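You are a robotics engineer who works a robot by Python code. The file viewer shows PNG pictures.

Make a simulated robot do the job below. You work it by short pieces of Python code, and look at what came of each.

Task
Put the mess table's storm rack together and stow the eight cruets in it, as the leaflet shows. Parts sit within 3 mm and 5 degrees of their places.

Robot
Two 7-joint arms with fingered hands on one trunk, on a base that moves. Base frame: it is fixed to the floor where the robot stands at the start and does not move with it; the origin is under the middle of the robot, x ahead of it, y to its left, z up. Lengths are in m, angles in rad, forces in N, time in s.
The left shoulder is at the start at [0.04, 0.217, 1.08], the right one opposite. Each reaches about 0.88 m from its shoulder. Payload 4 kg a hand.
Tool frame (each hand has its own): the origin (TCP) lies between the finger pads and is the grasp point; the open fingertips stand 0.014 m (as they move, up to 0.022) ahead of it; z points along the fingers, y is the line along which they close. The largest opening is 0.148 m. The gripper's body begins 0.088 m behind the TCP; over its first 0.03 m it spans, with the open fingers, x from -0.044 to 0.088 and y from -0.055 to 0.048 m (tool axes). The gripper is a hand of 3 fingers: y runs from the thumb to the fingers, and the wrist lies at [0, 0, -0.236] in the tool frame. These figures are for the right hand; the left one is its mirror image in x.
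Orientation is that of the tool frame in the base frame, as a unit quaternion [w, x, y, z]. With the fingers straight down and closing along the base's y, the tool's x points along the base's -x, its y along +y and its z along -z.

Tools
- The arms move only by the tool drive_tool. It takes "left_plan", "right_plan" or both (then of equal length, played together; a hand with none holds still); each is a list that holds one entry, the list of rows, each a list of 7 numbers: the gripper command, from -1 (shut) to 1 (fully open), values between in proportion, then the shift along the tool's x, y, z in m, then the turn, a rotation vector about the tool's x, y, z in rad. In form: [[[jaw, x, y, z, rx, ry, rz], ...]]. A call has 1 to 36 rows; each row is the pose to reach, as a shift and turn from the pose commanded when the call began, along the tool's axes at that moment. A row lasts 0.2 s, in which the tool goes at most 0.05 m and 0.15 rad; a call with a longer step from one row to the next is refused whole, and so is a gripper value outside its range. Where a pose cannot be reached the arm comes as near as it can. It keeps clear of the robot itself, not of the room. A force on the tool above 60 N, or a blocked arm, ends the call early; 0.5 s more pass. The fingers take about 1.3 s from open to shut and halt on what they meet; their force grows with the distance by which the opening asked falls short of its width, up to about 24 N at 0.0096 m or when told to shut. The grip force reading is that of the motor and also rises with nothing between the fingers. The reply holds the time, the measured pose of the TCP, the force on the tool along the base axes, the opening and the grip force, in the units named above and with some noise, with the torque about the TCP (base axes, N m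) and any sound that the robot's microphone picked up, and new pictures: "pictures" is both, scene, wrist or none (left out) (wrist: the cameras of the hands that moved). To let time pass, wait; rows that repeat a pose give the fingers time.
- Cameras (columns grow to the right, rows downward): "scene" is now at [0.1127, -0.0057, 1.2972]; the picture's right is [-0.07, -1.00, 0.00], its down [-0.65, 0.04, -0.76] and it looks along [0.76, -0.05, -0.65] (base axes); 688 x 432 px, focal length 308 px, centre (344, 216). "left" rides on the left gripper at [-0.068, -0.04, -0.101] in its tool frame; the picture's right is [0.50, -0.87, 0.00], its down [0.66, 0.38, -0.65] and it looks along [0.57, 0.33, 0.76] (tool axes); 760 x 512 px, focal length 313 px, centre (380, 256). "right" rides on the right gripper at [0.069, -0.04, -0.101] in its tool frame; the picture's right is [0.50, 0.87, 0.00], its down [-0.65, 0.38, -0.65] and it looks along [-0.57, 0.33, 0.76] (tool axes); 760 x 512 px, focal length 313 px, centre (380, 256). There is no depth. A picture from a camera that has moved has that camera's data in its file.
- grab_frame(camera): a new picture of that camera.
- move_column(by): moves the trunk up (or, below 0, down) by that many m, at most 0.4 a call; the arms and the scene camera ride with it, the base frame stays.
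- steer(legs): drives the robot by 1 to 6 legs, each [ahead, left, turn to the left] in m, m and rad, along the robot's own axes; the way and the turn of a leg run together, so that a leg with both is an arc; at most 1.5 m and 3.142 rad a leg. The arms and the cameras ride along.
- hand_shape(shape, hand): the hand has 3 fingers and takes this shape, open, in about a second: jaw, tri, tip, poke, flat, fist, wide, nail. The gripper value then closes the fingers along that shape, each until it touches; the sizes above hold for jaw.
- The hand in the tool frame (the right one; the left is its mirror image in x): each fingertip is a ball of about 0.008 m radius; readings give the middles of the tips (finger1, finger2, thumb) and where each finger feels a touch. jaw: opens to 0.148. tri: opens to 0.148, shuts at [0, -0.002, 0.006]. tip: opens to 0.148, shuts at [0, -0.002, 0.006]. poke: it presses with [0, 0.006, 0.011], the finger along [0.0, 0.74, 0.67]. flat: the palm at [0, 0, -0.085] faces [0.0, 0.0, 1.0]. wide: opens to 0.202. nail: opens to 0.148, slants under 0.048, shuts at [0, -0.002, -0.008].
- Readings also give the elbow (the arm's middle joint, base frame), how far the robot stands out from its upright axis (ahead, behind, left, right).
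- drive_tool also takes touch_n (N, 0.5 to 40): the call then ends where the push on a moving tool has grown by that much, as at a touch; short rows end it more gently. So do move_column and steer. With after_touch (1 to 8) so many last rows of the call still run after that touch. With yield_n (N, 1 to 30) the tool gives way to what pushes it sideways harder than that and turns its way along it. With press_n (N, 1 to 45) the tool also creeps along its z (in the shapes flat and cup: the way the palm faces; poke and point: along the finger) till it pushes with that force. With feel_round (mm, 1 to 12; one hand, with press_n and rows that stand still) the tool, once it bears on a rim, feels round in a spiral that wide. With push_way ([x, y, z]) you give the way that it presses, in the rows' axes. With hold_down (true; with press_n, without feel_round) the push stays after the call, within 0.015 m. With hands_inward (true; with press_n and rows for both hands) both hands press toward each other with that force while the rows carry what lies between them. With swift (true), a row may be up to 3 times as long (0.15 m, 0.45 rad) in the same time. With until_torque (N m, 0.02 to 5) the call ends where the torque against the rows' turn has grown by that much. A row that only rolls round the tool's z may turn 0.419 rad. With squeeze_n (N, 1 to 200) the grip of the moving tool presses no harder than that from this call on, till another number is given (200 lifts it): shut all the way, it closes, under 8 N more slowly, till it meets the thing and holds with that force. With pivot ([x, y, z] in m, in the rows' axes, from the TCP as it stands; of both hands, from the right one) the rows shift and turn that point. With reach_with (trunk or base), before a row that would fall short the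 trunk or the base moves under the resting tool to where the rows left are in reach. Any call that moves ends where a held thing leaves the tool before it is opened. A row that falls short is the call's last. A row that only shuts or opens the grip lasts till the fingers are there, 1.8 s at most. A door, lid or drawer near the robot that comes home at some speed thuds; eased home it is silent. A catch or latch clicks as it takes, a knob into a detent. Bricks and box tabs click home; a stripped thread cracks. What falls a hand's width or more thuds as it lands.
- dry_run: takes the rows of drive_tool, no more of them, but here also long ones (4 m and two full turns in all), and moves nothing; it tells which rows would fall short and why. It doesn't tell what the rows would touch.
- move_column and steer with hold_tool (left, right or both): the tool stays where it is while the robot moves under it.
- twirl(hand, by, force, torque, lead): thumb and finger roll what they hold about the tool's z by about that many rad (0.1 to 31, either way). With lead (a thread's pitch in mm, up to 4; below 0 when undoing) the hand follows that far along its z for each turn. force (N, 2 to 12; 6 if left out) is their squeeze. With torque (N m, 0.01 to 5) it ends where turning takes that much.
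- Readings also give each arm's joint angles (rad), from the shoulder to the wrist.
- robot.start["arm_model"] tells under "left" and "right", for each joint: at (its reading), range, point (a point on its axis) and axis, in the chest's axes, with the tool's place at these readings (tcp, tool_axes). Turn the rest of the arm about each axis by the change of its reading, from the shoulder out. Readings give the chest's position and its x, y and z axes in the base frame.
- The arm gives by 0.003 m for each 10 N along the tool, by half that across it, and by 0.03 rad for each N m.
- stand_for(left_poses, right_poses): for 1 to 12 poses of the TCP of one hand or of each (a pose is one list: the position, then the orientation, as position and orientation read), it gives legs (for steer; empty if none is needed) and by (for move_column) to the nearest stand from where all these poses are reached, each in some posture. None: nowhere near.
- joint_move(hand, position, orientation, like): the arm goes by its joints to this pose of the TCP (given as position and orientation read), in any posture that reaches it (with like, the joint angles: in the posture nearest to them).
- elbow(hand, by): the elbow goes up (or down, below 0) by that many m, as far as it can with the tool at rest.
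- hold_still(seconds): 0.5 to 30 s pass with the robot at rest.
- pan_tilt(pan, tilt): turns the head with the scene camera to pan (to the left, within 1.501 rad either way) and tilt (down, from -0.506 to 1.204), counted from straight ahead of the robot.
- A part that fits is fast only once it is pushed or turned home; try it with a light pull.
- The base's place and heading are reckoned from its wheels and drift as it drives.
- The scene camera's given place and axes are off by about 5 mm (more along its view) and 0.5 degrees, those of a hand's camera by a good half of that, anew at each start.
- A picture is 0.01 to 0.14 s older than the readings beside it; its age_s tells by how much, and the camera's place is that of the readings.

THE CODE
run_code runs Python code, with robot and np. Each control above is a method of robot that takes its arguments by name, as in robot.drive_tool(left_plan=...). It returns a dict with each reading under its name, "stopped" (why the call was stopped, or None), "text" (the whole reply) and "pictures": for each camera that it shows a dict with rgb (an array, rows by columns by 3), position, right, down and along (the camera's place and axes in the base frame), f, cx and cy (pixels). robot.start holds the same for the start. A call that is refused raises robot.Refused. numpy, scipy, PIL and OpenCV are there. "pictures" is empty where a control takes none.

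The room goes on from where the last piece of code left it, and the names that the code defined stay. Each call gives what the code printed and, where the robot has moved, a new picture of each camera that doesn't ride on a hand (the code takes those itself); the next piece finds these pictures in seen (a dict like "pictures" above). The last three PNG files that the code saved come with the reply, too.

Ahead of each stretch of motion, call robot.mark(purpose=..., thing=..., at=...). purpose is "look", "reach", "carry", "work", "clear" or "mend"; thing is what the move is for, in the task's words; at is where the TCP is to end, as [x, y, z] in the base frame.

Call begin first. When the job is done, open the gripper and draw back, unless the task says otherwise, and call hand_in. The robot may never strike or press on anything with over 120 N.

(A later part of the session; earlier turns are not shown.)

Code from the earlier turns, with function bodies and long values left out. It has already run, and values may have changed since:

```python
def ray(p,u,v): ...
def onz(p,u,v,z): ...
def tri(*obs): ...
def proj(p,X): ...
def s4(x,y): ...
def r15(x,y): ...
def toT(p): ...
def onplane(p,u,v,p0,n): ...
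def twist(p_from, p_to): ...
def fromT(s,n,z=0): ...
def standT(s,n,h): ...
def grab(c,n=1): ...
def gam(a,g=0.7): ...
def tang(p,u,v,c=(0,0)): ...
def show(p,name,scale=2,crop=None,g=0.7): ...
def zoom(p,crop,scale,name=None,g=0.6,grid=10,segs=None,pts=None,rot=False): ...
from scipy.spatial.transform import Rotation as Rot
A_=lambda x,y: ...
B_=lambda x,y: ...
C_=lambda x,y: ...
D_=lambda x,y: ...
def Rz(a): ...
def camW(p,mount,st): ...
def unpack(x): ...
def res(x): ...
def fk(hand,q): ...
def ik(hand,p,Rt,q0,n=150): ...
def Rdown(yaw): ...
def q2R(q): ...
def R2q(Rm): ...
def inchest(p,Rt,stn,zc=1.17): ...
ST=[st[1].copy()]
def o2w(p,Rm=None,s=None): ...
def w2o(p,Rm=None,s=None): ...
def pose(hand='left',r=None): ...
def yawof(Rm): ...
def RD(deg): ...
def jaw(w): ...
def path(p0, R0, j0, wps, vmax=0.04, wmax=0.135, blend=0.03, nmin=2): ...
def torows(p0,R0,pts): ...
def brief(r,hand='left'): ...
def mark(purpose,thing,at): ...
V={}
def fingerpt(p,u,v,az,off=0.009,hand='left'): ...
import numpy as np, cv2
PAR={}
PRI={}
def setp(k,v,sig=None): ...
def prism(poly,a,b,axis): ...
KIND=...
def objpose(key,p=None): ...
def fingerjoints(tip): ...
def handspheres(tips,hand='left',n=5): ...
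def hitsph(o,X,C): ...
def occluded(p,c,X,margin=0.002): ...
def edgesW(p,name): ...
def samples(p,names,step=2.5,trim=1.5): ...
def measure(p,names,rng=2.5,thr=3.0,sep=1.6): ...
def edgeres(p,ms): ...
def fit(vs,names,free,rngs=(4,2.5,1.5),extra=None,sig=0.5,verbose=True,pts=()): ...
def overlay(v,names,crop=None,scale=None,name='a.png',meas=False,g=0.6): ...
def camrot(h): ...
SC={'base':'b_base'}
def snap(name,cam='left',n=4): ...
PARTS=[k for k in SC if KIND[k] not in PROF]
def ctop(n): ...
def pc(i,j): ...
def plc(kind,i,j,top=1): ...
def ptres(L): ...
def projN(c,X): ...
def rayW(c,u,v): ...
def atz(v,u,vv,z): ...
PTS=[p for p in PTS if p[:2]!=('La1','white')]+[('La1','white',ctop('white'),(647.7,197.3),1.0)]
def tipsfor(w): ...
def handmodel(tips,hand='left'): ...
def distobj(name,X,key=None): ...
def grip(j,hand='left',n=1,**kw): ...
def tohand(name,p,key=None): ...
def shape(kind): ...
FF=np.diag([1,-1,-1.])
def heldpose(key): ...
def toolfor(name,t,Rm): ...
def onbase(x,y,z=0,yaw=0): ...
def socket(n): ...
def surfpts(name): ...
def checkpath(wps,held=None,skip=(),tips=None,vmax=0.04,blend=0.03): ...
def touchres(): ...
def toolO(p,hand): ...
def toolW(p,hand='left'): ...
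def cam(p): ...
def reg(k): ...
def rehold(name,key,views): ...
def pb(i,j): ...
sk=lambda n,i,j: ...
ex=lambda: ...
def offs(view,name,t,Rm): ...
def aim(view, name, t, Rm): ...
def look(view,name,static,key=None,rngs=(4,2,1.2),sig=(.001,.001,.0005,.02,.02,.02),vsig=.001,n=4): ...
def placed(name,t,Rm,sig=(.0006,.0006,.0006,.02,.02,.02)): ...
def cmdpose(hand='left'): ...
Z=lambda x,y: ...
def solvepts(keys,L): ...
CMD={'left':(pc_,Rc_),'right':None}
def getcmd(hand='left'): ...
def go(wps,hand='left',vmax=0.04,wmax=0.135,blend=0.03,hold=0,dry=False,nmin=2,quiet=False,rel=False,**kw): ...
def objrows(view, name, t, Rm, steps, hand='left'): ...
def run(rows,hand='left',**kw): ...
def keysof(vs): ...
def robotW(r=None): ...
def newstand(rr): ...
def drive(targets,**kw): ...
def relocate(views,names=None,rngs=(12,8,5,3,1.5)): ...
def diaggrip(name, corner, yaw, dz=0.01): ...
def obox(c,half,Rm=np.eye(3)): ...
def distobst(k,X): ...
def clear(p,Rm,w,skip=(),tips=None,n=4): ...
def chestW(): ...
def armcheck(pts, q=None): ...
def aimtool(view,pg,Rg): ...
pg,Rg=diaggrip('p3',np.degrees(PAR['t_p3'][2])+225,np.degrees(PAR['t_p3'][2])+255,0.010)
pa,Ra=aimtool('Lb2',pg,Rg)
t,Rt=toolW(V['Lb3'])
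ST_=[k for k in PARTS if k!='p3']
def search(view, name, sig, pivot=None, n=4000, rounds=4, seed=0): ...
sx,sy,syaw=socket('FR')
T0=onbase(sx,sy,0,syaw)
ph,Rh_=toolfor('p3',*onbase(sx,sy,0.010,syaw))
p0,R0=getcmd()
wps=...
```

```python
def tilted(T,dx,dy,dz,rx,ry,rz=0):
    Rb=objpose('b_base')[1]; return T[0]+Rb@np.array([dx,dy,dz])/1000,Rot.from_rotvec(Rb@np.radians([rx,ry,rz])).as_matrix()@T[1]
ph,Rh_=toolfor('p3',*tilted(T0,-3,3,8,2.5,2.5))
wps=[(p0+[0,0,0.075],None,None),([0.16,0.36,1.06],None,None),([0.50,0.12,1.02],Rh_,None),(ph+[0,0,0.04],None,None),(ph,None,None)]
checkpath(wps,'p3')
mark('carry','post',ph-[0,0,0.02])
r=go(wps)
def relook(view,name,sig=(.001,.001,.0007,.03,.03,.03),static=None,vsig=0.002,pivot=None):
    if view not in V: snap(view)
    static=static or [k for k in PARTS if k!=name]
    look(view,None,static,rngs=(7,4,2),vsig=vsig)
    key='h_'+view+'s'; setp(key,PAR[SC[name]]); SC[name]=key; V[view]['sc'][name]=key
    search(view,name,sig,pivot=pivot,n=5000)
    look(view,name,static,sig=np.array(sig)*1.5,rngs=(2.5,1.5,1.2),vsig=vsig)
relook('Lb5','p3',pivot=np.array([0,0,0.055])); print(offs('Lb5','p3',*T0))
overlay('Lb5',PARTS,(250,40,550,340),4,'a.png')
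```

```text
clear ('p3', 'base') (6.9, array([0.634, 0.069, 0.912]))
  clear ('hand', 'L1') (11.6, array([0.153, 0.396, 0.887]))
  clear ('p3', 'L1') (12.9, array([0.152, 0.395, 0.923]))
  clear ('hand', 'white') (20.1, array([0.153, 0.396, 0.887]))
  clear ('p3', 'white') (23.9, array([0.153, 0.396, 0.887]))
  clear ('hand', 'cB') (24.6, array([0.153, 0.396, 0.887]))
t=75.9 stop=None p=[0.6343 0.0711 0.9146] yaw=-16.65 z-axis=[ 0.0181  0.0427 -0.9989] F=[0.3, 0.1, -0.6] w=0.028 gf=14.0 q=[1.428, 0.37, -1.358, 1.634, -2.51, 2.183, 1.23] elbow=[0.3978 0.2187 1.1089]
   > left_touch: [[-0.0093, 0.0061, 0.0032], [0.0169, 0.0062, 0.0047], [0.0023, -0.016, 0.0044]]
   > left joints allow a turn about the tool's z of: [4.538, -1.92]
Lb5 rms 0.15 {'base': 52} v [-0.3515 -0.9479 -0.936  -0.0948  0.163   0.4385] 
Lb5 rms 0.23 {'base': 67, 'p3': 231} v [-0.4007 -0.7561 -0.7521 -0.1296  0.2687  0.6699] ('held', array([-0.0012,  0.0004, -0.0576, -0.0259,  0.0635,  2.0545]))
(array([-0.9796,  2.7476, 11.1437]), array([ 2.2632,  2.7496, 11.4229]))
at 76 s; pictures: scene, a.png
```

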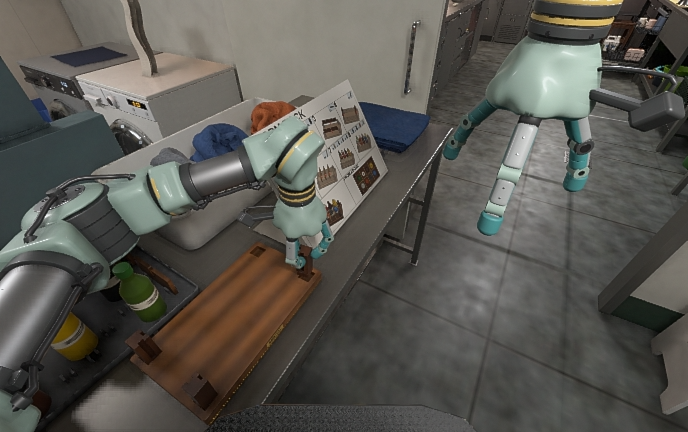

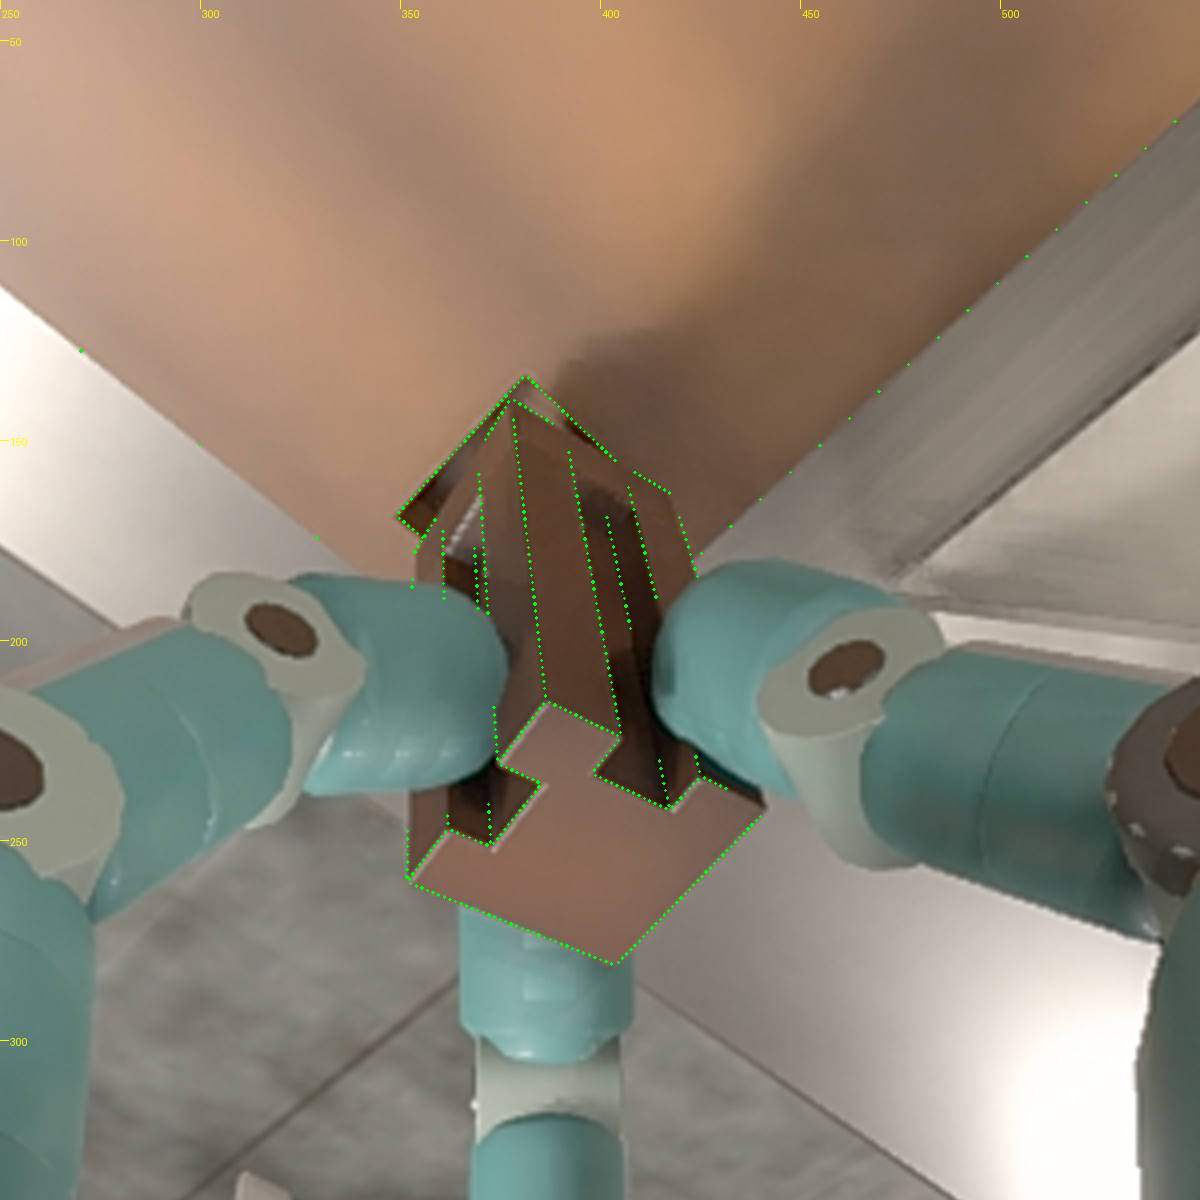

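```python
r=go([(*aim('Lb5','p3',*tilted(T0,-2.5,2.5,3.5,2.5,2.5)),None)],vmax=0.008,wmax=0.1,rel=True)
relook('Lb6','p3',pivot=np.array([0,0,0.055])); print(offs('Lb6','p3',*T0))
overlay('Lb6',PARTS,(320,100,470,300),6,'a.png')
```

```text
t=77.3 stop=None p=[0.6321 0.069  0.9044] yaw=-28.03 z-axis=[ 0.0282  0.0448 -0.9986] F=[-0.5, 0.5, -0.3] w=0.0279 gf=10.3 q=[1.428, 0.382, -1.389, 1.658, -2.478, 2.124, 1.08] elbow=[0.3934 0.2201 1.1082]
   > left_touch: [[-0.0101, 0.0064, 0.0047], [0.0161, 0.0062, 0.0047], [0.002, -0.0151, 0.004]]
   > left joints allow a turn about the tool's z of: [4.363, -2.094]
Lb6 rms 0.23 {'base': 41} v [-0.7848 -0.5006  0.0302 -0.1272 -0.132  -0.039 ] 
Lb6 rms 0.24 {'base': 43, 'p3': 208} v [-0.7127 -0.5545 -0.0929 -0.1318 -0.0824  0.0684] ('held', array([ 0.0008,  0.0013, -0.0581, -0.0061,  0.0232,  2.0772]))
(array([-0.4386,  1.0635,  1.1383]), array([ 2.8068, -0.3053,  1.2225]))
at 77 s; pictures: scene, a.png
```

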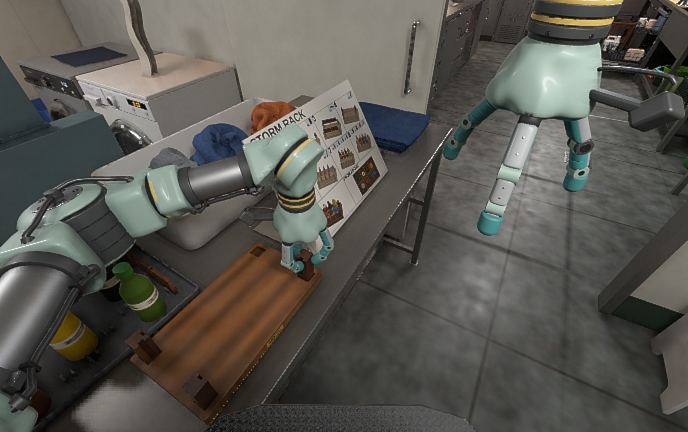

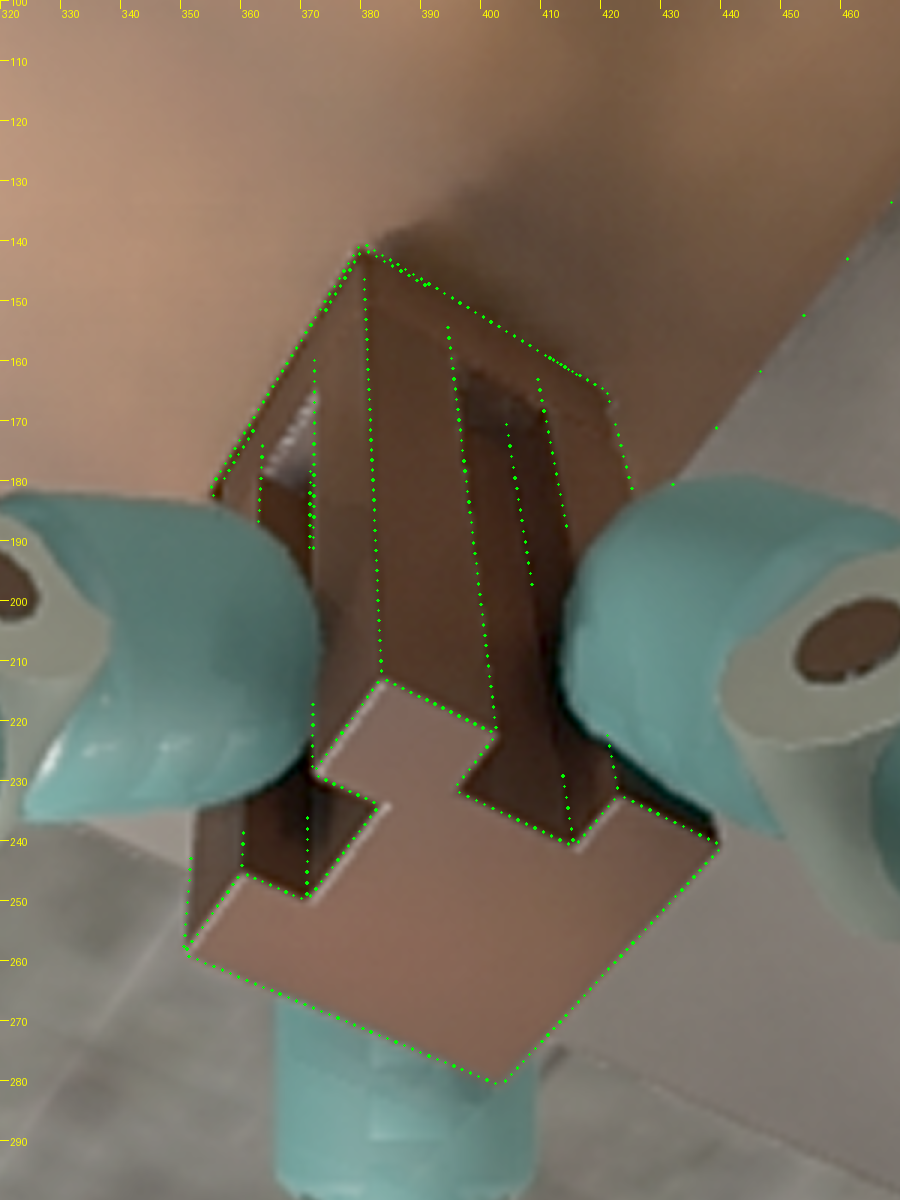

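```python
z=1.1
steps=[(-1.2,1.5,z,2.7,1.5,0)]+[(d,-d,z,2.5,2.5,0) for d in(-1.5,-0.9,-0.3,0.3,0.9,1.5,2.0,2.0)]+[(1.2,-1.2,z,1.8,1.8,0),(0.5,-0.5,z,1,1,0)]+[(0,0,z,0,0,0)]*5
rows,way=objrows('Lb6','p3',*T0,steps)
r=run(rows,press_n=3,push_way=way)
relook('Lb7','p3',pivot=np.array([0,0,0.055])); print(offs('Lb7','p3',*T0))
overlay('Lb7',PARTS,(320,100,470,300),6,'a.png')
```

```text
t=81.1 stop=None p=[0.6323 0.0707 0.8926] yaw=-29.29 z-axis=[ 0.023  -0.0071 -0.9997] F=[0.3, -0.8, 3.2] w=0.028 gf=13.6 q=[1.389, 0.398, -1.367, 1.632, -2.447, 2.079, 1.04] elbow=[0.3911 0.224  1.0946]
   > left_mean force: [-0.05, -0.11, 1.89]
   > left_touch: [[-0.0092, 0.0056, 0.0029], [0.0155, 0.0065, 0.0046], [0.002, -0.0151, 0.0049]]
   > right_mean force: [-0.26, 0.07, -0.07]
   > left joints allow a turn about the tool's z of: [4.189, -2.269]
Lb7 rms 0.15 {'base': 65} v [-0.3789 -0.2072 -1.2661 -0.2685  0.0801  0.4159] 
Lb7 rms 0.22 {'base': 65, 'p3': 200} v [-0.3764 -0.2135 -1.2776 -0.2362  0.0911  0.4056] ('held', array([ 0.0005,  0.0013, -0.0573, -0.0062,  0.0296,  2.0813]))
(array([ -0.3404,   0.2431, -11.1032]), array([0.0094, 0.3273, 0.1408]))
at 81 s; pictures: scene, a.png
```

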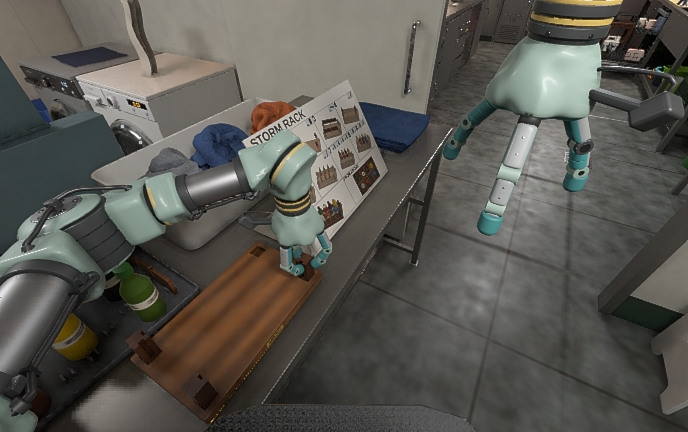

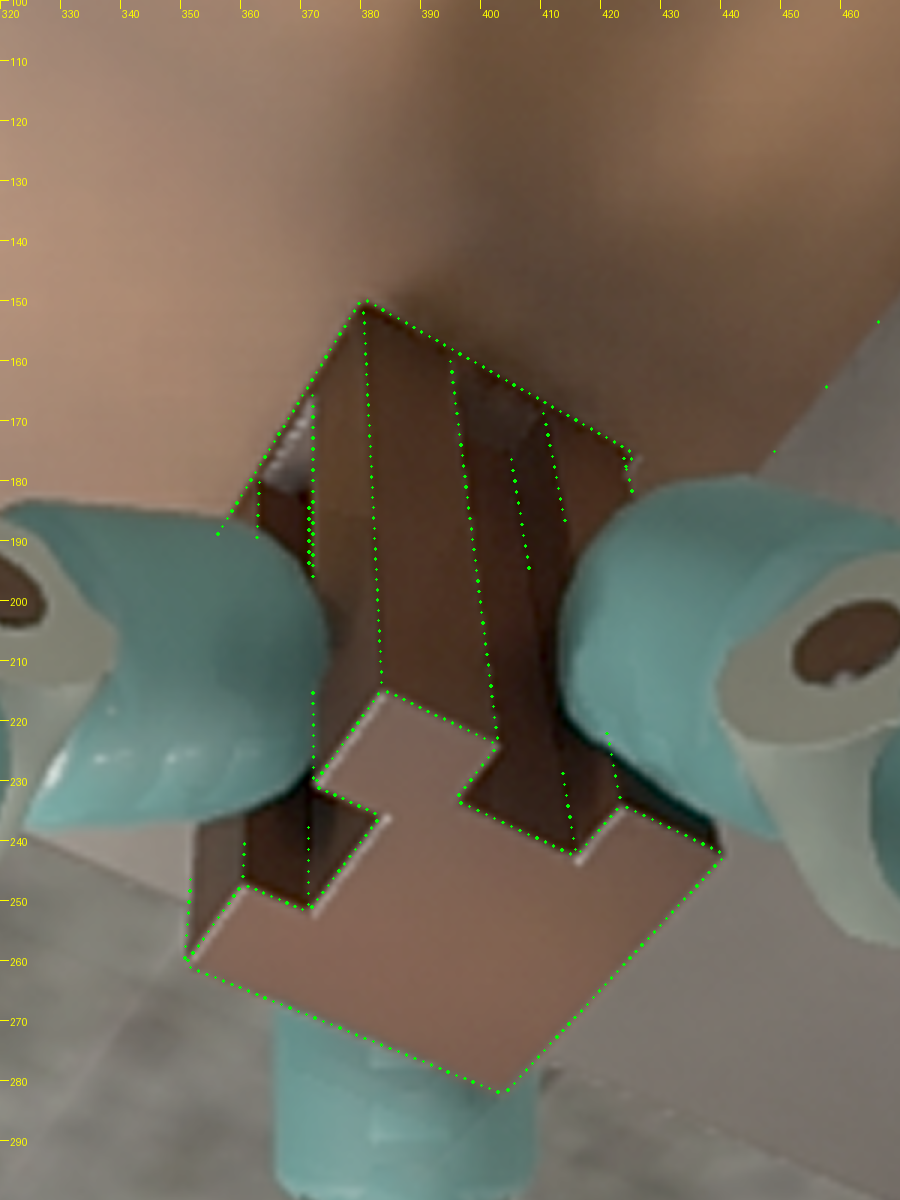

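```python
mark('clear','post',pose()[0]+[0,0,0.06])
r=grip(jaw(0.05))
placed('p3',*onbase(sx,sy,-0.011,syaw)); snap('Lb8')
fit(['Lb8'],['p3','base'],['f_p3','v_Lb8'],rngs=(3,1.5),verbose=False); print('p3 seat',offs('Lb8','p3',*onbase(sx,sy,-0.011,syaw)))
def groovegrip(name,az,yaw,dz):
    t,Rm=objpose(SC[name]); e=np.array([np.cos(np.radians(az)),np.sin(np.radians(az)),0])
    return t-e*0.0035+[0,0,PAR['post'][1]-dz+0.006],RD(yaw)
a=np.degrees(PAR['t_p4'][2]); pg,Rg=groovegrip('p4',a+90,a-120,0.006); print(pg,clear(pg,Rg,0.044,n=6))
p0,R0=getcmd()
wps=[(p0+[0,0,0.06],None,None),([0.50,0.25,1.03],RD(-70),jaw(0.044)),(pg+[0,0,0.12],Rg,None),(pg+[0,0,0.03],None,None)]
checkpath(wps); armcheck(go(wps,dry=True))
mark('reach','post',pg)
r=go(wps)
look('Lb9',None,[k for k in PARTS if k!='p4'],vsig=0.002); fit(['Lb9'],PARTS,['t_p4','v_Lb9'],rngs=(4,2,1.5))
overlay('Lb9',PARTS,(0,0,760,512),2,'a.png')
```

```text
t=82.6 stop=None p=[0.6311 0.0719 0.8896] yaw=-29.29 z-axis=[ 0.0185 -0.0075 -0.9998] F=[0.6, -0.1, 0.0] w=0.0489 gf=0.0 q=[1.386, 0.398, -1.368, 1.63, -2.449, 2.079, 1.04] elbow=[0.3911 0.224  1.0946]
   > left_mean force: [-0.1, -0.16, 1.09]
   > right_mean force: [-0.31, 0.24, 0.26]
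   > left joints allow a turn about the tool's z of: [4.189, -2.269]
   tips [[-0.0281, 0.016, 0.0051], [0.0284, 0.0172, 0.0058], [-0.0002, -0.0332, 0.0062]] torque [0.0, -0.01, -0.03]
p3 seat (array([-0.0329, -0.0505,  0.0813]), array([-0.1512, -0.0999,  1.0265]))
[0.4303 0.4614 0.8891] [('cC', 2.7), ('p4', 5.3), ('black', 7.0), ('S2', 11.7), ('blue', 24.1), ('S1', 38.5)]
  clear ('hand', 'p3') (5.7, array([0.631, 0.072, 0.893]))
  clear ('hand', 'black') (14.9, array([0.43 , 0.461, 0.919]))
  clear ('hand', 'p4') (18.9, array([0.43 , 0.461, 0.919]))
  clear ('hand', 'blue') (28.5, array([0.43 , 0.461, 0.919]))
  clear ('hand', 'base') (32.0, array([0.631, 0.072, 0.893]))
  clear ('hand', 'cC') (32.7, array([0.43 , 0.461, 0.919]))
18 rows: every row is in reach
  arm: least clearance (np.float64(0.088), 'green') ik error 0.0002 last q [ 1.66  1.02 -1.74  1.1  -2.07  1.83 -1.33] elbow [0.1915 0.3168 1.1678]
t=87.6 stop=None p=[0.4279 0.4606 0.9169] yaw=-107.58 z-axis=[ 0.0018  0.001  -1.    ] F=[0.1, 0.6, 0.7] w=0.0436 gf=0.0 q=[1.686, 1.038, -1.754, 1.15, -2.059, 1.831, -1.297] elbow=[0.1834 0.319  1.1675]
   > left joints allow a turn about the tool's z of: [1.745, -4.538]
Lb9 rms 0.31 {'base': 28, 'p1': 13, 'L1': 78, 'L2': 345, 'S1': 20, 'S2': 110, 'D': 14, 'cA': 81, 'cB': 62, 'cC': 109} v [ 1.2836  0.8739 -0.3071 -0.3442  0.046   0.4117] 
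rms {'Lb9': (1091, 0.3)}
  t_p4 [0.4296 0.465  0.2309] +- [0.05 0.06 3.2 ]
at 88 s; pictures: scene, a.png
```

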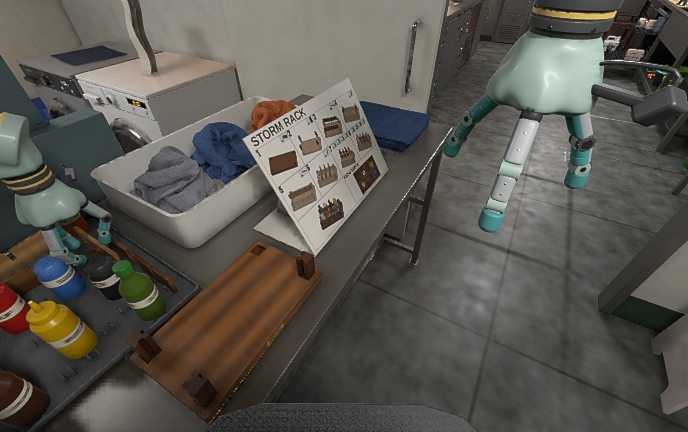

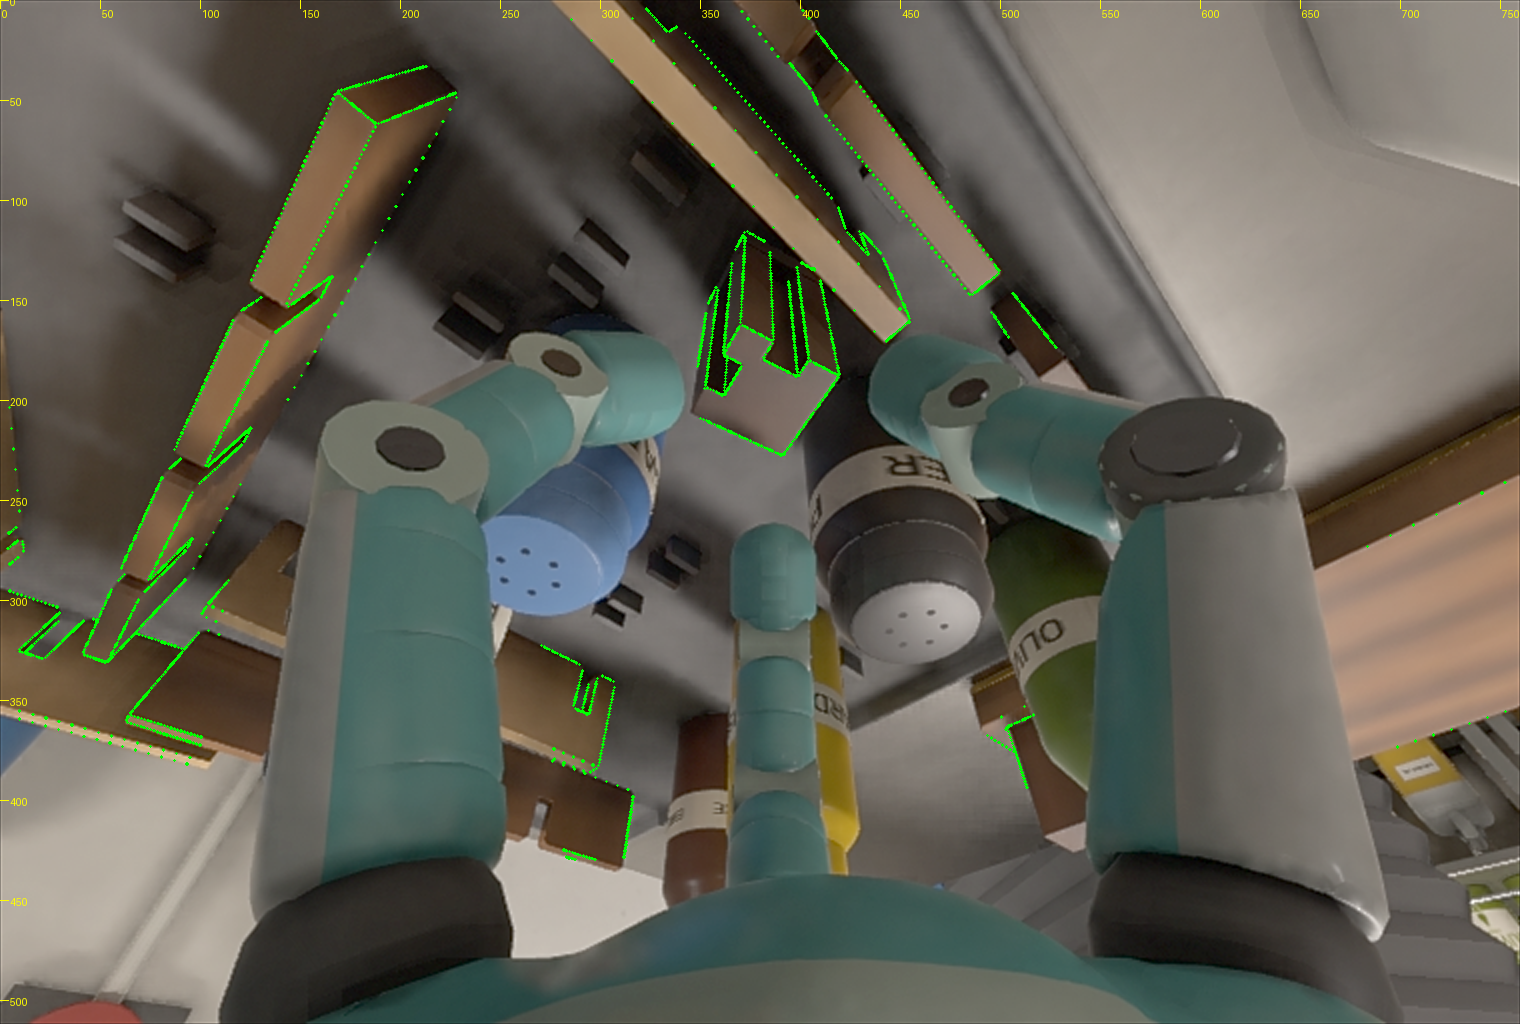

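```python
PTS+=[('Lb9','black',ctop('black'),(916/2,628/2),0.7),('Lb9','blue',ctop('blue'),(529/2,573/2),0.7),('Lb2','white',ctop('white'),(741/2,137/2),0.7)]
fit(['S3'],['base'],['t_black','t_blue','t_white','hc'],rngs=(1.5,),extra=lambda:ptres(PTS))
a=np.degrees(PAR['t_p4'][2]); pg,Rg=groovegrip('p4',a+90,a-120,0.0055); print(pg,clear(pg,Rg,0.044,n=4))
pa,Ra=aimtool('Lb9',pg,Rg)
r=go([(pa,Ra,None)],vmax=0.012,rel=True)
look('Lb10',None,PARTS,vsig=0.002); t,Rt=toolW(V['Lb10']); print('tool - goal',(t-pg)*1000,yawof(Rt)-yawof(Rg),clear(t,Rt,0.044,tips=r['left_fingertips']))
overlay('Lb10',PARTS,(250,60,550,340),4,'a.png')
```

```text
rms {'S3': (227, 0.19)}
  t_black [0.4164 0.3991 0.    ] +- [  0.42   0.54 200.  ]
  t_blue [0.3674 0.484  0.    ] +- [  0.58   0.35 200.  ]
  t_white [0.1648 0.461  0.    ] +- [  0.19   0.17 200.  ]
  hc [0.0906 0.1397 0.1362] +- [0.33 0.37 0.45]
[0.4304 0.4616 0.8896] [('cC', 3.2), ('p4', 5.3), ('black', 6.2), ('S2', 11.8)]
t=89.0 stop=None p=[0.4334 0.4618 0.8928] yaw=-107.18 z-axis=[ 0.0019 -0.0035 -1.    ] F=[0.2, 0.4, -0.8] w=0.0436 gf=0.1 q=[1.625, 1.026, -1.737, 1.131, -2.042, 1.773, -1.267] elbow=[0.1877 0.3193 1.1534]
   > left joints allow a turn about the tool's z of: [1.745, -4.538]
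Lb10 rms 0.31 {'base': 25, 'p1': 9, 'p4': 243, 'L1': 76, 'L2': 397, 'S2': 82, 'cA': 40, 'cB': 82, 'cC': 110} v [-0.2701  0.0884 -0.5933  0.6096  0.0416  0.3947] 
tool - goal [2.7401 0.353  2.5593] -0.3410368178096661 [('p4', 2.1), ('cC', 6.1), ('black', 7.9), ('S2', 12.0)]
at 89 s; pictures: scene, a.png
```

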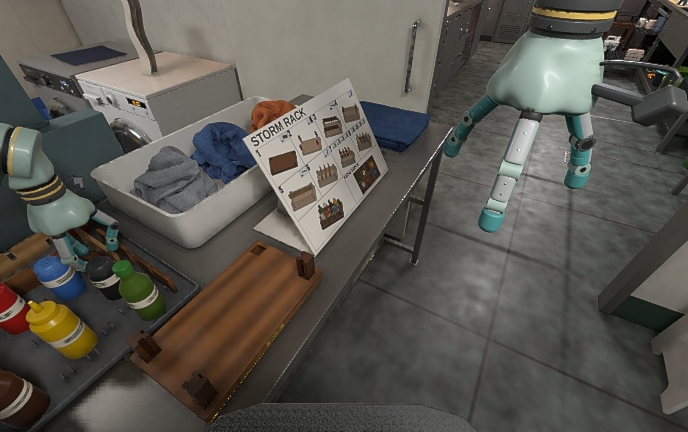

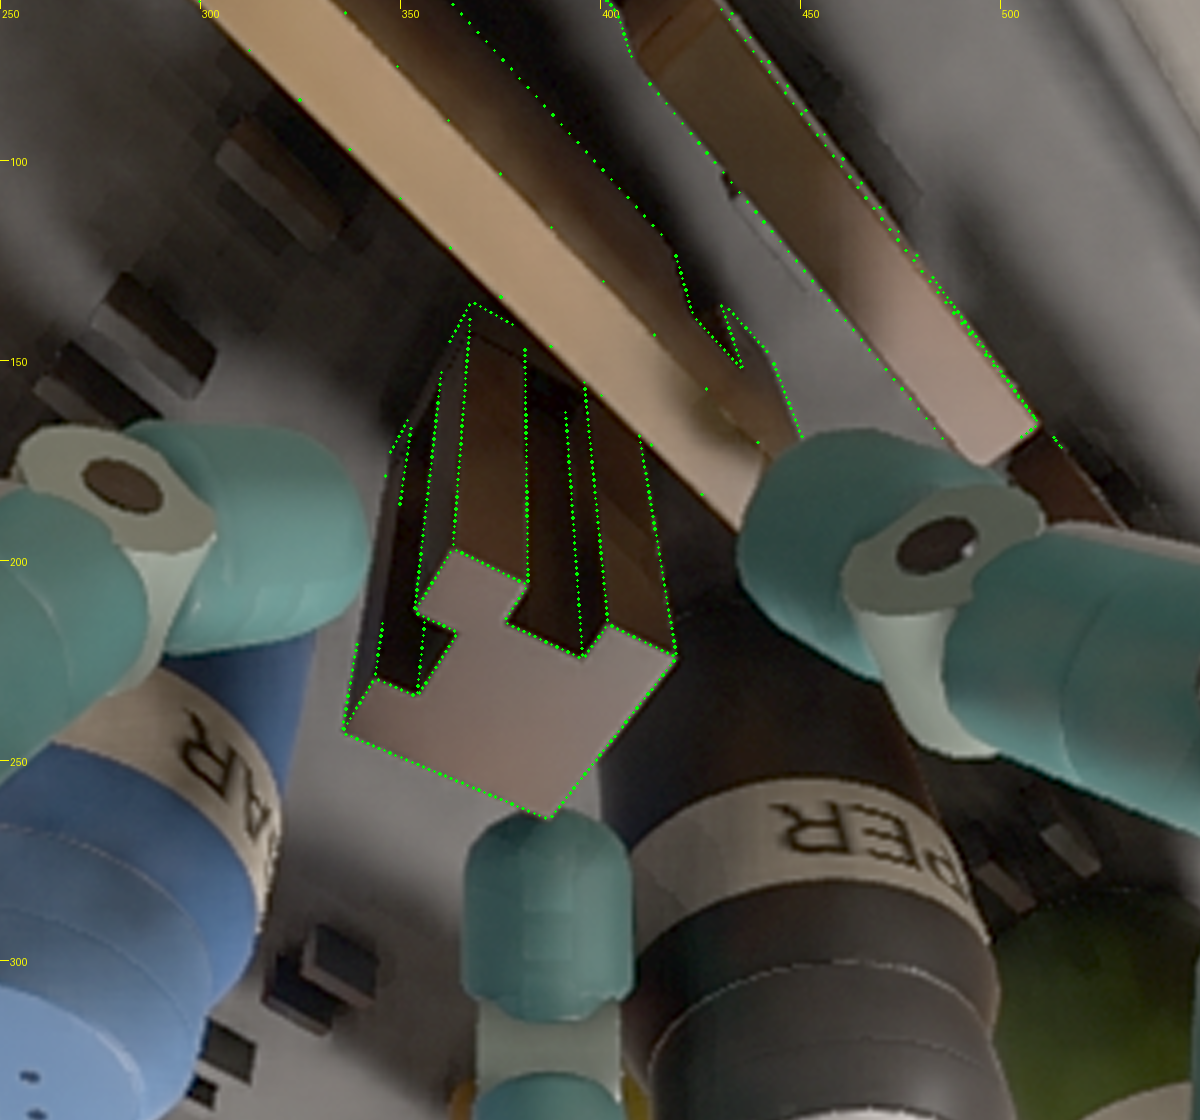

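```python
def jac(q,rr):
    Rc=Rz(ST[-1][2])@np.array(rr['chest axes']).T
    x,Rm,pts,axs=fk('left',q); return np.r_[Rc@np.cross(axs,x-pts).T,Rc@axs.T]
def perr(view,c):
    t,Rt=toolW(V[view]); return np.r_[t-c[0],Rot.from_matrix(Rt@c[1].T).as_rotvec()]
a3=np.degrees(2.0283-np.pi/2); c2=(np.array([0.1524,0.4016,0.8242])+0.0027*np.array([np.cos(np.radians(a3+225)),np.sin(np.radians(a3+225)),0])+[0,0,0.065-0.004+0.032],RD(a3+255))
g3=diaggrip.__call__ and None
t2,R2_=toolW(V['Lb2']); a3b=np.degrees(0.4563); pg3=np.array([0.1524,0.4014,0.8242+0.061])+0.0027*np.array([np.cos(np.radians(a3b+225)),np.sin(np.radians(a3b+225)),0])
c3=(c2[0]+pg3-t2,RD(a3b+255)@R2_.T@c2[1])
c9=(np.array([0.4303,0.4614,0.9191]),RD(np.degrees(0.2114)-120)); c10=CMD['left']
_k=SC['p3']; SC['p3']='h_Lb4'; c5=toolfor('p3',*tilted(onbase(*socket('FR')[:2],0,90),-3,3,8,2.5,2.5)); SC['p3']='h_Lb5'
tn,Rn=toolfor('p3',*tilted(onbase(*socket('FR')[:2],0,90),-2.5,2.5,3.5,2.5,2.5)); SC['p3']=_k; t5,R5=toolW(V['Lb5']); c6=(c5[0]+tn-t5,Rn@R5.T@c5[1])
SAM=[]
for v,c,prev in (('Lb2',c2,None),('Lb3',c3,'Lb2'),('Lb5',c5,None),('Lb6',c6,'Lb5'),('Lb9',c9,None),('Lb10',c10,'Lb9')):
    rr=V[v]['r']; q=np.array(rr['left_joint angles']); J=jac(q,rr); e=perr(v,c)
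    Jw=J*np.array([1,1,1,.3,.3,.3])[:,None]
    dq=(q-np.array(V[prev]['r']['left_joint angles'])) if prev else np.linalg.pinv(Jw)@np.array([0,0,-0.04,0,0,0])
    print(v,'err',np.round(e*1000,1),'dq',np.round(dq,3),'joint err',np.round(np.linalg.pinv(Jw)@(e*[1,1,1,.3,.3,.3])*1000,1),'chest z',rr['chest position'][2])
    SAM.append((J,e,dq))
```

```text
Lb2 err [-0.3  3.6  1.7  0.4 -0.3 -0.1] dq [ 0.033  0.016 -0.149  0.002  0.055 -0.169  0.092] joint err [ -1.7  -5.3   5.5 -15.2  -0.9   3.4 -12.5] chest z 1.151
Lb3 err [-0.6  0.8  0.4  0.7 -0.7  0.8] dq [ 0.002  0.018 -0.11   0.025  0.049 -0.154  0.096] joint err [-0.2  0.7  2.2 -2.8 -0.5  0.9 -3.3] chest z 1.151
Lb5 err [ 0.1  1.5  2.2 -3.   2.4  1.9] dq [-0.079  0.001 -0.01  -0.001 -0.04  -0.059  0.025] joint err [ 4.3  1.8  1.6 -5.5  5.5  2.7 -6.1] chest z 1.1516
Lb6 err [-0.3 -0.2  0.3  4.2 -0.6  1.4] dq [ 0.     0.012 -0.031  0.024  0.032 -0.059 -0.15 ] joint err [ 1.7 -1.  -2.3  3.  -3.   2.3  3.9] chest z 1.1516
Lb9 err [-1.1  0.1 -2.6 -1.2 -1.5  5. ] dq [-0.096  0.003  0.026  0.003  0.026 -0.099  0.049] joint err [-6.5  3.9  2.9  2.9  2.4 -6.8  7.5] chest z 1.148
Lb10 err [ 1.7  0.5 -0.1 -4.  -3.  -0.9] dq [-0.061 -0.012  0.017 -0.019  0.017 -0.058  0.03 ] joint err [ -2.   -5.1   1.9 -12.    5.6  -0.6  -7.9] chest z 1.148
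at 89 s; pictures: none, as the robot has not moved
```

```python
r=go([(pg+[-0.0008,0,-0.0003],Rg,None)],vmax=0.005)
look('Lb11',None,PARTS,vsig=0.002); t,Rt=toolW(V['Lb11']); print('tool - goal',(t-pg)*1000,clear(t,Rt,0.044,tips=r['left_fingertips']))
cl=dict(clear(t,Rt,0.044,tips=r['left_fingertips']))
if cl['cC']>1 and np.abs(t-pg).max()<0.003:
    r=grip(-1,squeeze_n=4)
    r=grip(-1,squeeze_n=200)
    snap('Lb12'); tohand('p4',V['Lb12']); V['Lb12']['sc']=dict(SC); print(PAR['h_p4'])
    relook('Lb12','p4',sig=(.0015,.0015,.001,.05,.05,.04))
    overlay('Lb12',PARTS,(250,60,550,340),4,'a.png')
```

```text
t=90.1 stop=None p=[0.4294 0.4622 0.8899] yaw=-106.69 z-axis=[ 0.0029 -0.0052 -1.    ] F=[0.6, 0.5, -0.2] w=0.0436 gf=0.0 q=[1.616, 1.033, -1.733, 1.133, -2.04, 1.765, -1.258] elbow=[0.186 0.318 1.153]
   > left joints allow a turn about the tool's z of: [1.745, -4.538]
Lb11 rms 0.32 {'base': 20, 'p1': 6, 'p4': 275, 'L1': 82, 'L2': 398, 'S2': 111, 'cA': 36, 'cB': 82, 'cC': 103} v [ 0.4694  0.6828 -1.1738  1.1957 -0.8188  1.2313] 
tool - goal [-0.5677  1.2772 -0.9212] [('cC', 2.6), ('p4', 4.1), ('black', 8.5), ('S2', 12.2)]
t=91.4 stop=None p=[0.4294 0.4623 0.8898] yaw=-106.69 z-axis=[ 0.0029 -0.0052 -1.    ] F=[0.2, -0.9, 0.0] w=0.0269 gf=2.9 q=[1.618, 1.033, -1.735, 1.133, -2.04, 1.765, -1.26] elbow=[0.186 0.318 1.153]
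   > left_mean force: [-0.17, 0.08, 0.12]
   > left_touch: [[-0.0136, 0.0094, 0.0064], [0.0153, 0.0069, 0.0058], [0.0015, -0.0162, 0.0059]]
   > right_mean force: [0.16, -0.02, 0.12]
   > left joints allow a turn about the tool's z of: [1.745, -4.538]
   tips [[-0.0198, 0.0108, 0.006], [0.0193, 0.0123, 0.0059], [-0.0007, -0.0216, 0.0067]] torque [0.0, 0.01, -0.01]
t=92.2 stop=None p=[0.4294 0.4622 0.8898] yaw=-106.69 z-axis=[ 0.0002 -0.0045 -1.    ] F=[0.3, -0.4, -0.5] w=0.0235 gf=16.8 q=[1.618, 1.033, -1.735, 1.133, -2.04, 1.765, -1.26] elbow=[0.186 0.318 1.153]
   > left_mean force: [-0.03, 0.01, 0.09]
   > left_touch: [[-0.0042, 0.005, 0.0046], [0.0101, 0.0068, 0.0052], [0.0012, -0.0169, 0.0061]]
   > right_mean force: [-0.01, 0.06, -0.1]
   > left joints allow a turn about the tool's z of: [1.745, -4.538]
   tips [[-0.0089, 0.0037, 0.0013], [0.0135, 0.0118, 0.0038], [0.0004, -0.0168, 0.0047]] torque [-0.01, 0.01, 0.0]
[-0.0031 -0.0007 -0.0656 -0.0013  0.0044  2.0923]
Lb12 rms 0.38 {'base': 19, 'p1': 2, 'L1': 88, 'L2': 402, 'S1': 16, 'S2': 120, 'cA': 36, 'cB': 68, 'cC': 112} v [ 0.5892  0.6223 -1.1045  0.8489 -1.8621  0.9319] 
Lb12 rms 0.34 {'base': 19, 'p1': 2, 'L1': 85, 'L2': 398, 'S1': 16, 'S2': 119, 'cA': 36, 'cB': 68, 'cC': 111, 'p4': 36} v [ 0.6015  0.6089 -1.0581  0.9432 -1.9849  0.9078] ('held', array([ 0.0011, -0.0047, -0.0666,  0.0528, -0.1743,  2.0084]))
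at 92 s; pictures: scene, a.png
```

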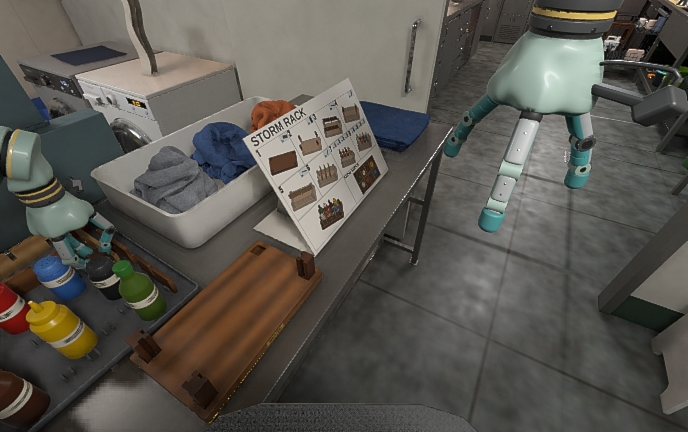

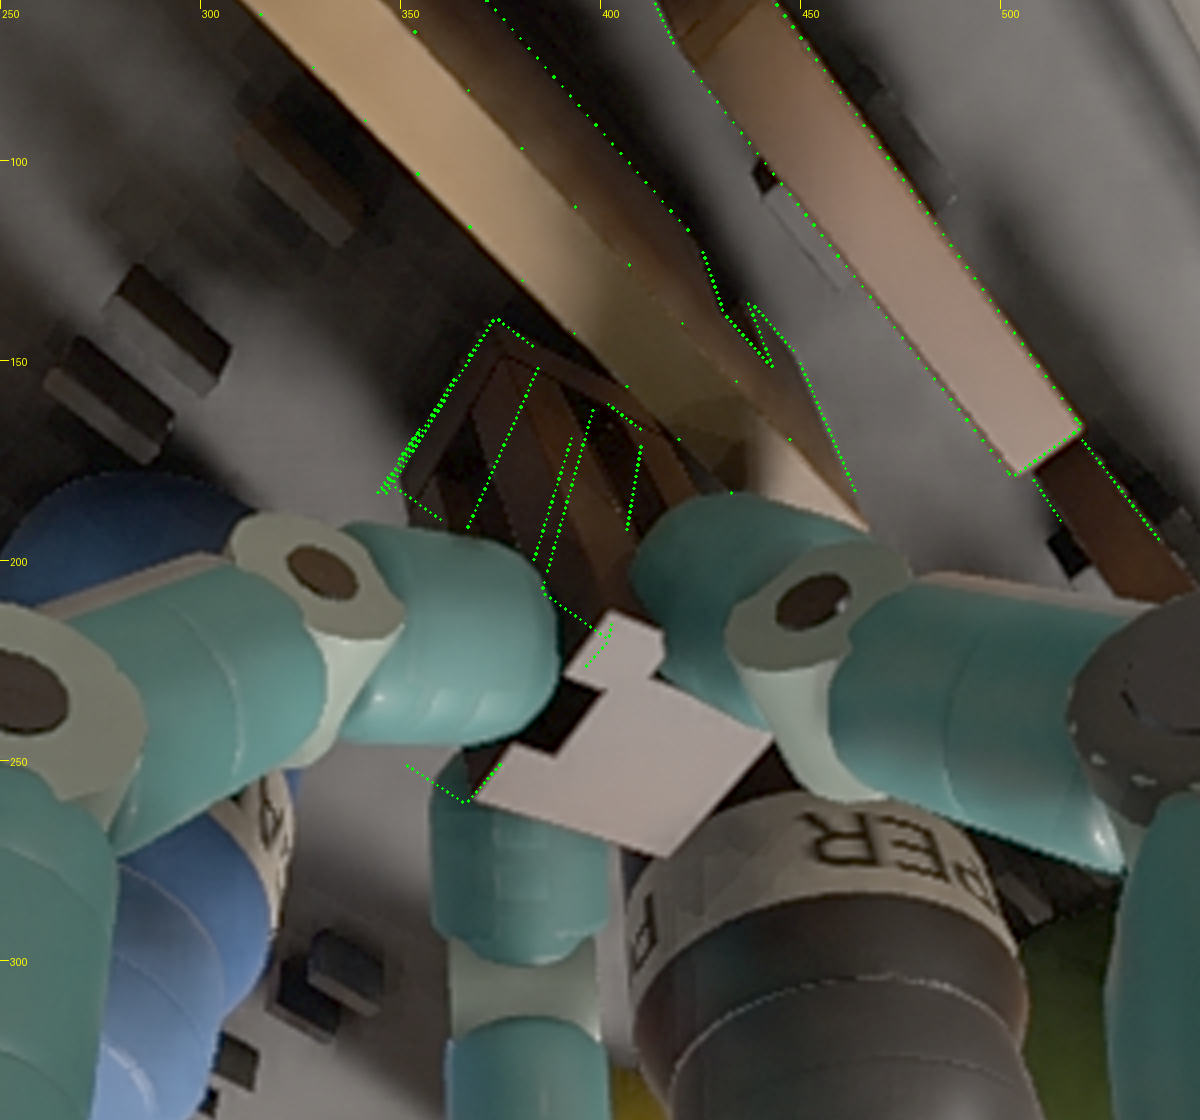

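```python
Z=lambda x,y:(250+x/4,60+y/4)
T1=[('Lb12','p4',pc(1,1),Z(611,609),.5),('Lb12','p4',pc(-1,1),Z(475,798),.5),('Lb12','p4',pc(-1,-1),Z(667,858),.5),('Lb12','p4',pc(1,-1),Z(775,737),1.5),('Lb12','p4',pb(1,1),Z(497,322),1)]
T1[3]=('Lb12','p4',lambda:np.array([0.0045,0.0128,0.065]),Z(566,672),.7)
print(solvepts([SC['p4']],T1),PAR[SC['p4']])
look('Lb12','p4',[k for k in PARTS if k!='p4'],sig=(.002,.002,.001,.05,.05,.05),rngs=(2.5,1.5),vsig=0.002)
th,Rh=heldpose(SC['p4'])
for f,t in zip(r['left_fingertips'],r['left_touch']): print('tip',Rh.T@(np.array(f)-th),'touch',Rh.T@(np.array(t)-th))
print(objpose(SC['p4'],V['Lb12']))
overlay('Lb12',PARTS,(310,110,490,300),6,'a.png')
```

```text
[ 0.4 -0.  -0.3 -0.8  0.5  0.1 -0.6  0.9 -0.3  0.2] [-0.0004 -0.0023 -0.0624 -0.1363  0.1282  2.0658]
Lb12 rms 0.34 {'base': 19, 'p1': 2, 'L1': 89, 'L2': 399, 'S1': 16, 'S2': 120, 'cA': 36, 'cB': 68, 'cC': 110, 'p4': 177} v [ 0.5973  0.6124 -1.0729  0.9227 -1.9511  0.9156] ('held', array([-0.0019, -0.0026, -0.0614, -0.1427,  0.1428,  2.0708]))
tip [-0.001   0.0181  0.0577] touch [-0.0042  0.014   0.0549]
tip [-0.0188  0.0021  0.0573] touch [-0.0127  0.0024  0.0561]
tip [ 0.0126 -0.0001  0.0586] touch [ 0.0124 -0.0011  0.0573]
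(array([0.4282, 0.4651, 0.8274]), array([[ 0.9754, -0.1998,  0.0935],
       [ 0.2135,  0.9615, -0.1728],
       [-0.0554,  0.1885,  0.9805]]))
at 92 s; pictures: a.png
```

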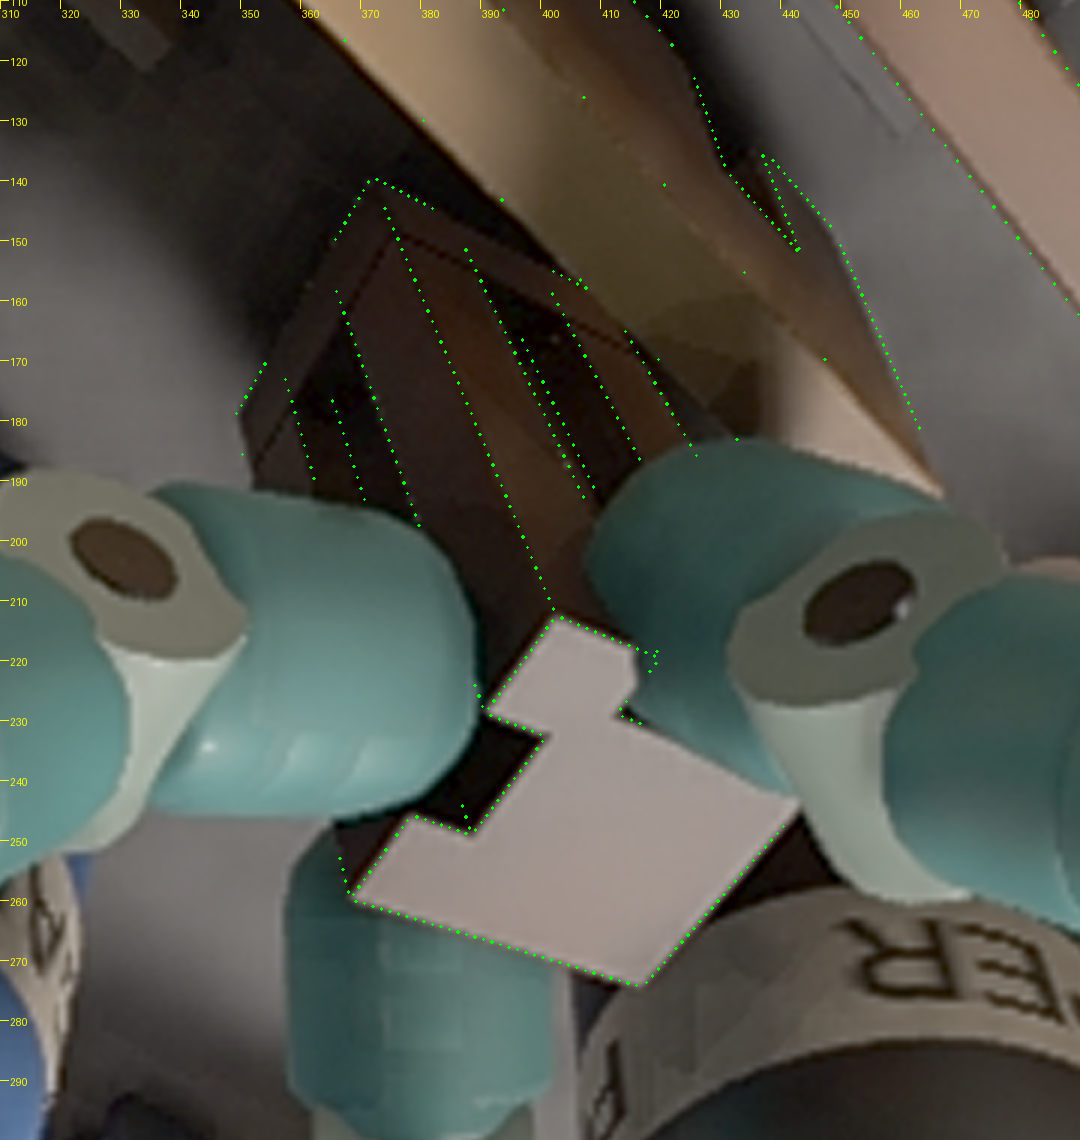

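```python
sx,sy,syaw=socket('BR'); T0=onbase(sx,sy,0,syaw); ph,Rh_=toolfor('p4',*tilted(T0,-2.5,-2.5,12,-2.5,2.5)); p0,R0=getcmd()
wps=[(p0+[0,0,0.11],None,None),([0.50,0.37,1.06],RD(-60),None),([0.57,0.2,1.03],RD(30),None),(ph+[-0.015,-0.005,0.06],Rh_,None),(ph,None,None)]
checkpath(wps,'p4'); armcheck(go(wps,dry=True)); print(ph,yawof(Rh_),Rh_[:,2],clear(ph-[0,0,0.023],Rh_,0.05))
mark('carry','post',ph-[0,0,0.023])
r=go(wps); print(r['left_fingertips'])
relook('Lb13','p4',sig=(.0015,.0015,.001,.04,.04,.04),pivot=np.array([0,0,0.057])); print(offs('Lb13','p4',*T0))
overlay('Lb13',PARTS,(250,40,550,340),4,'a.png')
```

```text
clear ('hand', 'leaflet') (1.2, array([0.637, 0.198, 0.918]))
  clear ('p4', 'cC') (7.1, array([0.429, 0.462, 0.893]))
  clear ('hand', 'cC') (10.0, array([0.429, 0.462, 0.893]))
  clear ('p4', 'base') (10.9, array([0.637, 0.198, 0.918]))
  clear ('hand', 'black') (16.9, array([0.429, 0.462, 0.893]))
  clear ('p4', 'black') (18.2, array([0.429, 0.462, 0.893]))
29 rows: every row is in reach
  arm: least clearance (np.float64(0.043), 'leaflet') ik error 0.0002 last q [ 1.44  0.4  -1.32  1.28 -2.76  2.38  2.04] elbow [0.3911 0.2252 1.1117]
[0.6375 0.1979 0.9181] 60.45005038166771 [-0.0987  0.1499 -0.9838] [('leaflet', -2.6), ('base', 30.0), ('p3', 45.2), ('table', 51.0)]
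t=99.2 stop=None p=[0.6382 0.1996 0.9173] yaw=60.58 z-axis=[-0.0973  0.1512 -0.9837] F=[-0.6, 0.3, 0.2] w=0.0231 gf=16.9 q=[1.525, 0.429, -1.51, 1.316, -2.491, 2.168, 2.232] elbow=[0.3859 0.2333 1.1461]
   > left_touch: [[-0.0022, 0.0052, 0.0033], [0.0116, 0.0067, 0.0054], [0.001, -0.017, 0.0071]]
   > left joints allow a turn about the tool's z of: [5.411, -1.047]
[[-0.0078, 0.0033, 0.0016], [0.013, 0.0099, 0.0054], [0.0004, -0.0168, 0.0047]]
Lb13 rms 0.33 {'base': 97, 'p3': 228, 'S1': 32, 'S2': 8} v [ 0.3807 -0.5928  0.1808 -0.4263  1.0463 -0.9349] 
Lb13 rms 0.28 {'base': 98, 'p3': 227, 'S1': 32, 'S2': 8, 'p4': 166} v [ 0.3532 -0.5737  0.2158 -0.4584  0.8189 -0.8885] ('held', array([-0.0005, -0.0029, -0.0614, -0.1492,  0.1196,  2.0998]))
(array([-0.4219, -0.2504, 11.4025]), array([-1.4628,  1.4742,  1.5587]))
at 99 s; pictures: scene, a.png
```

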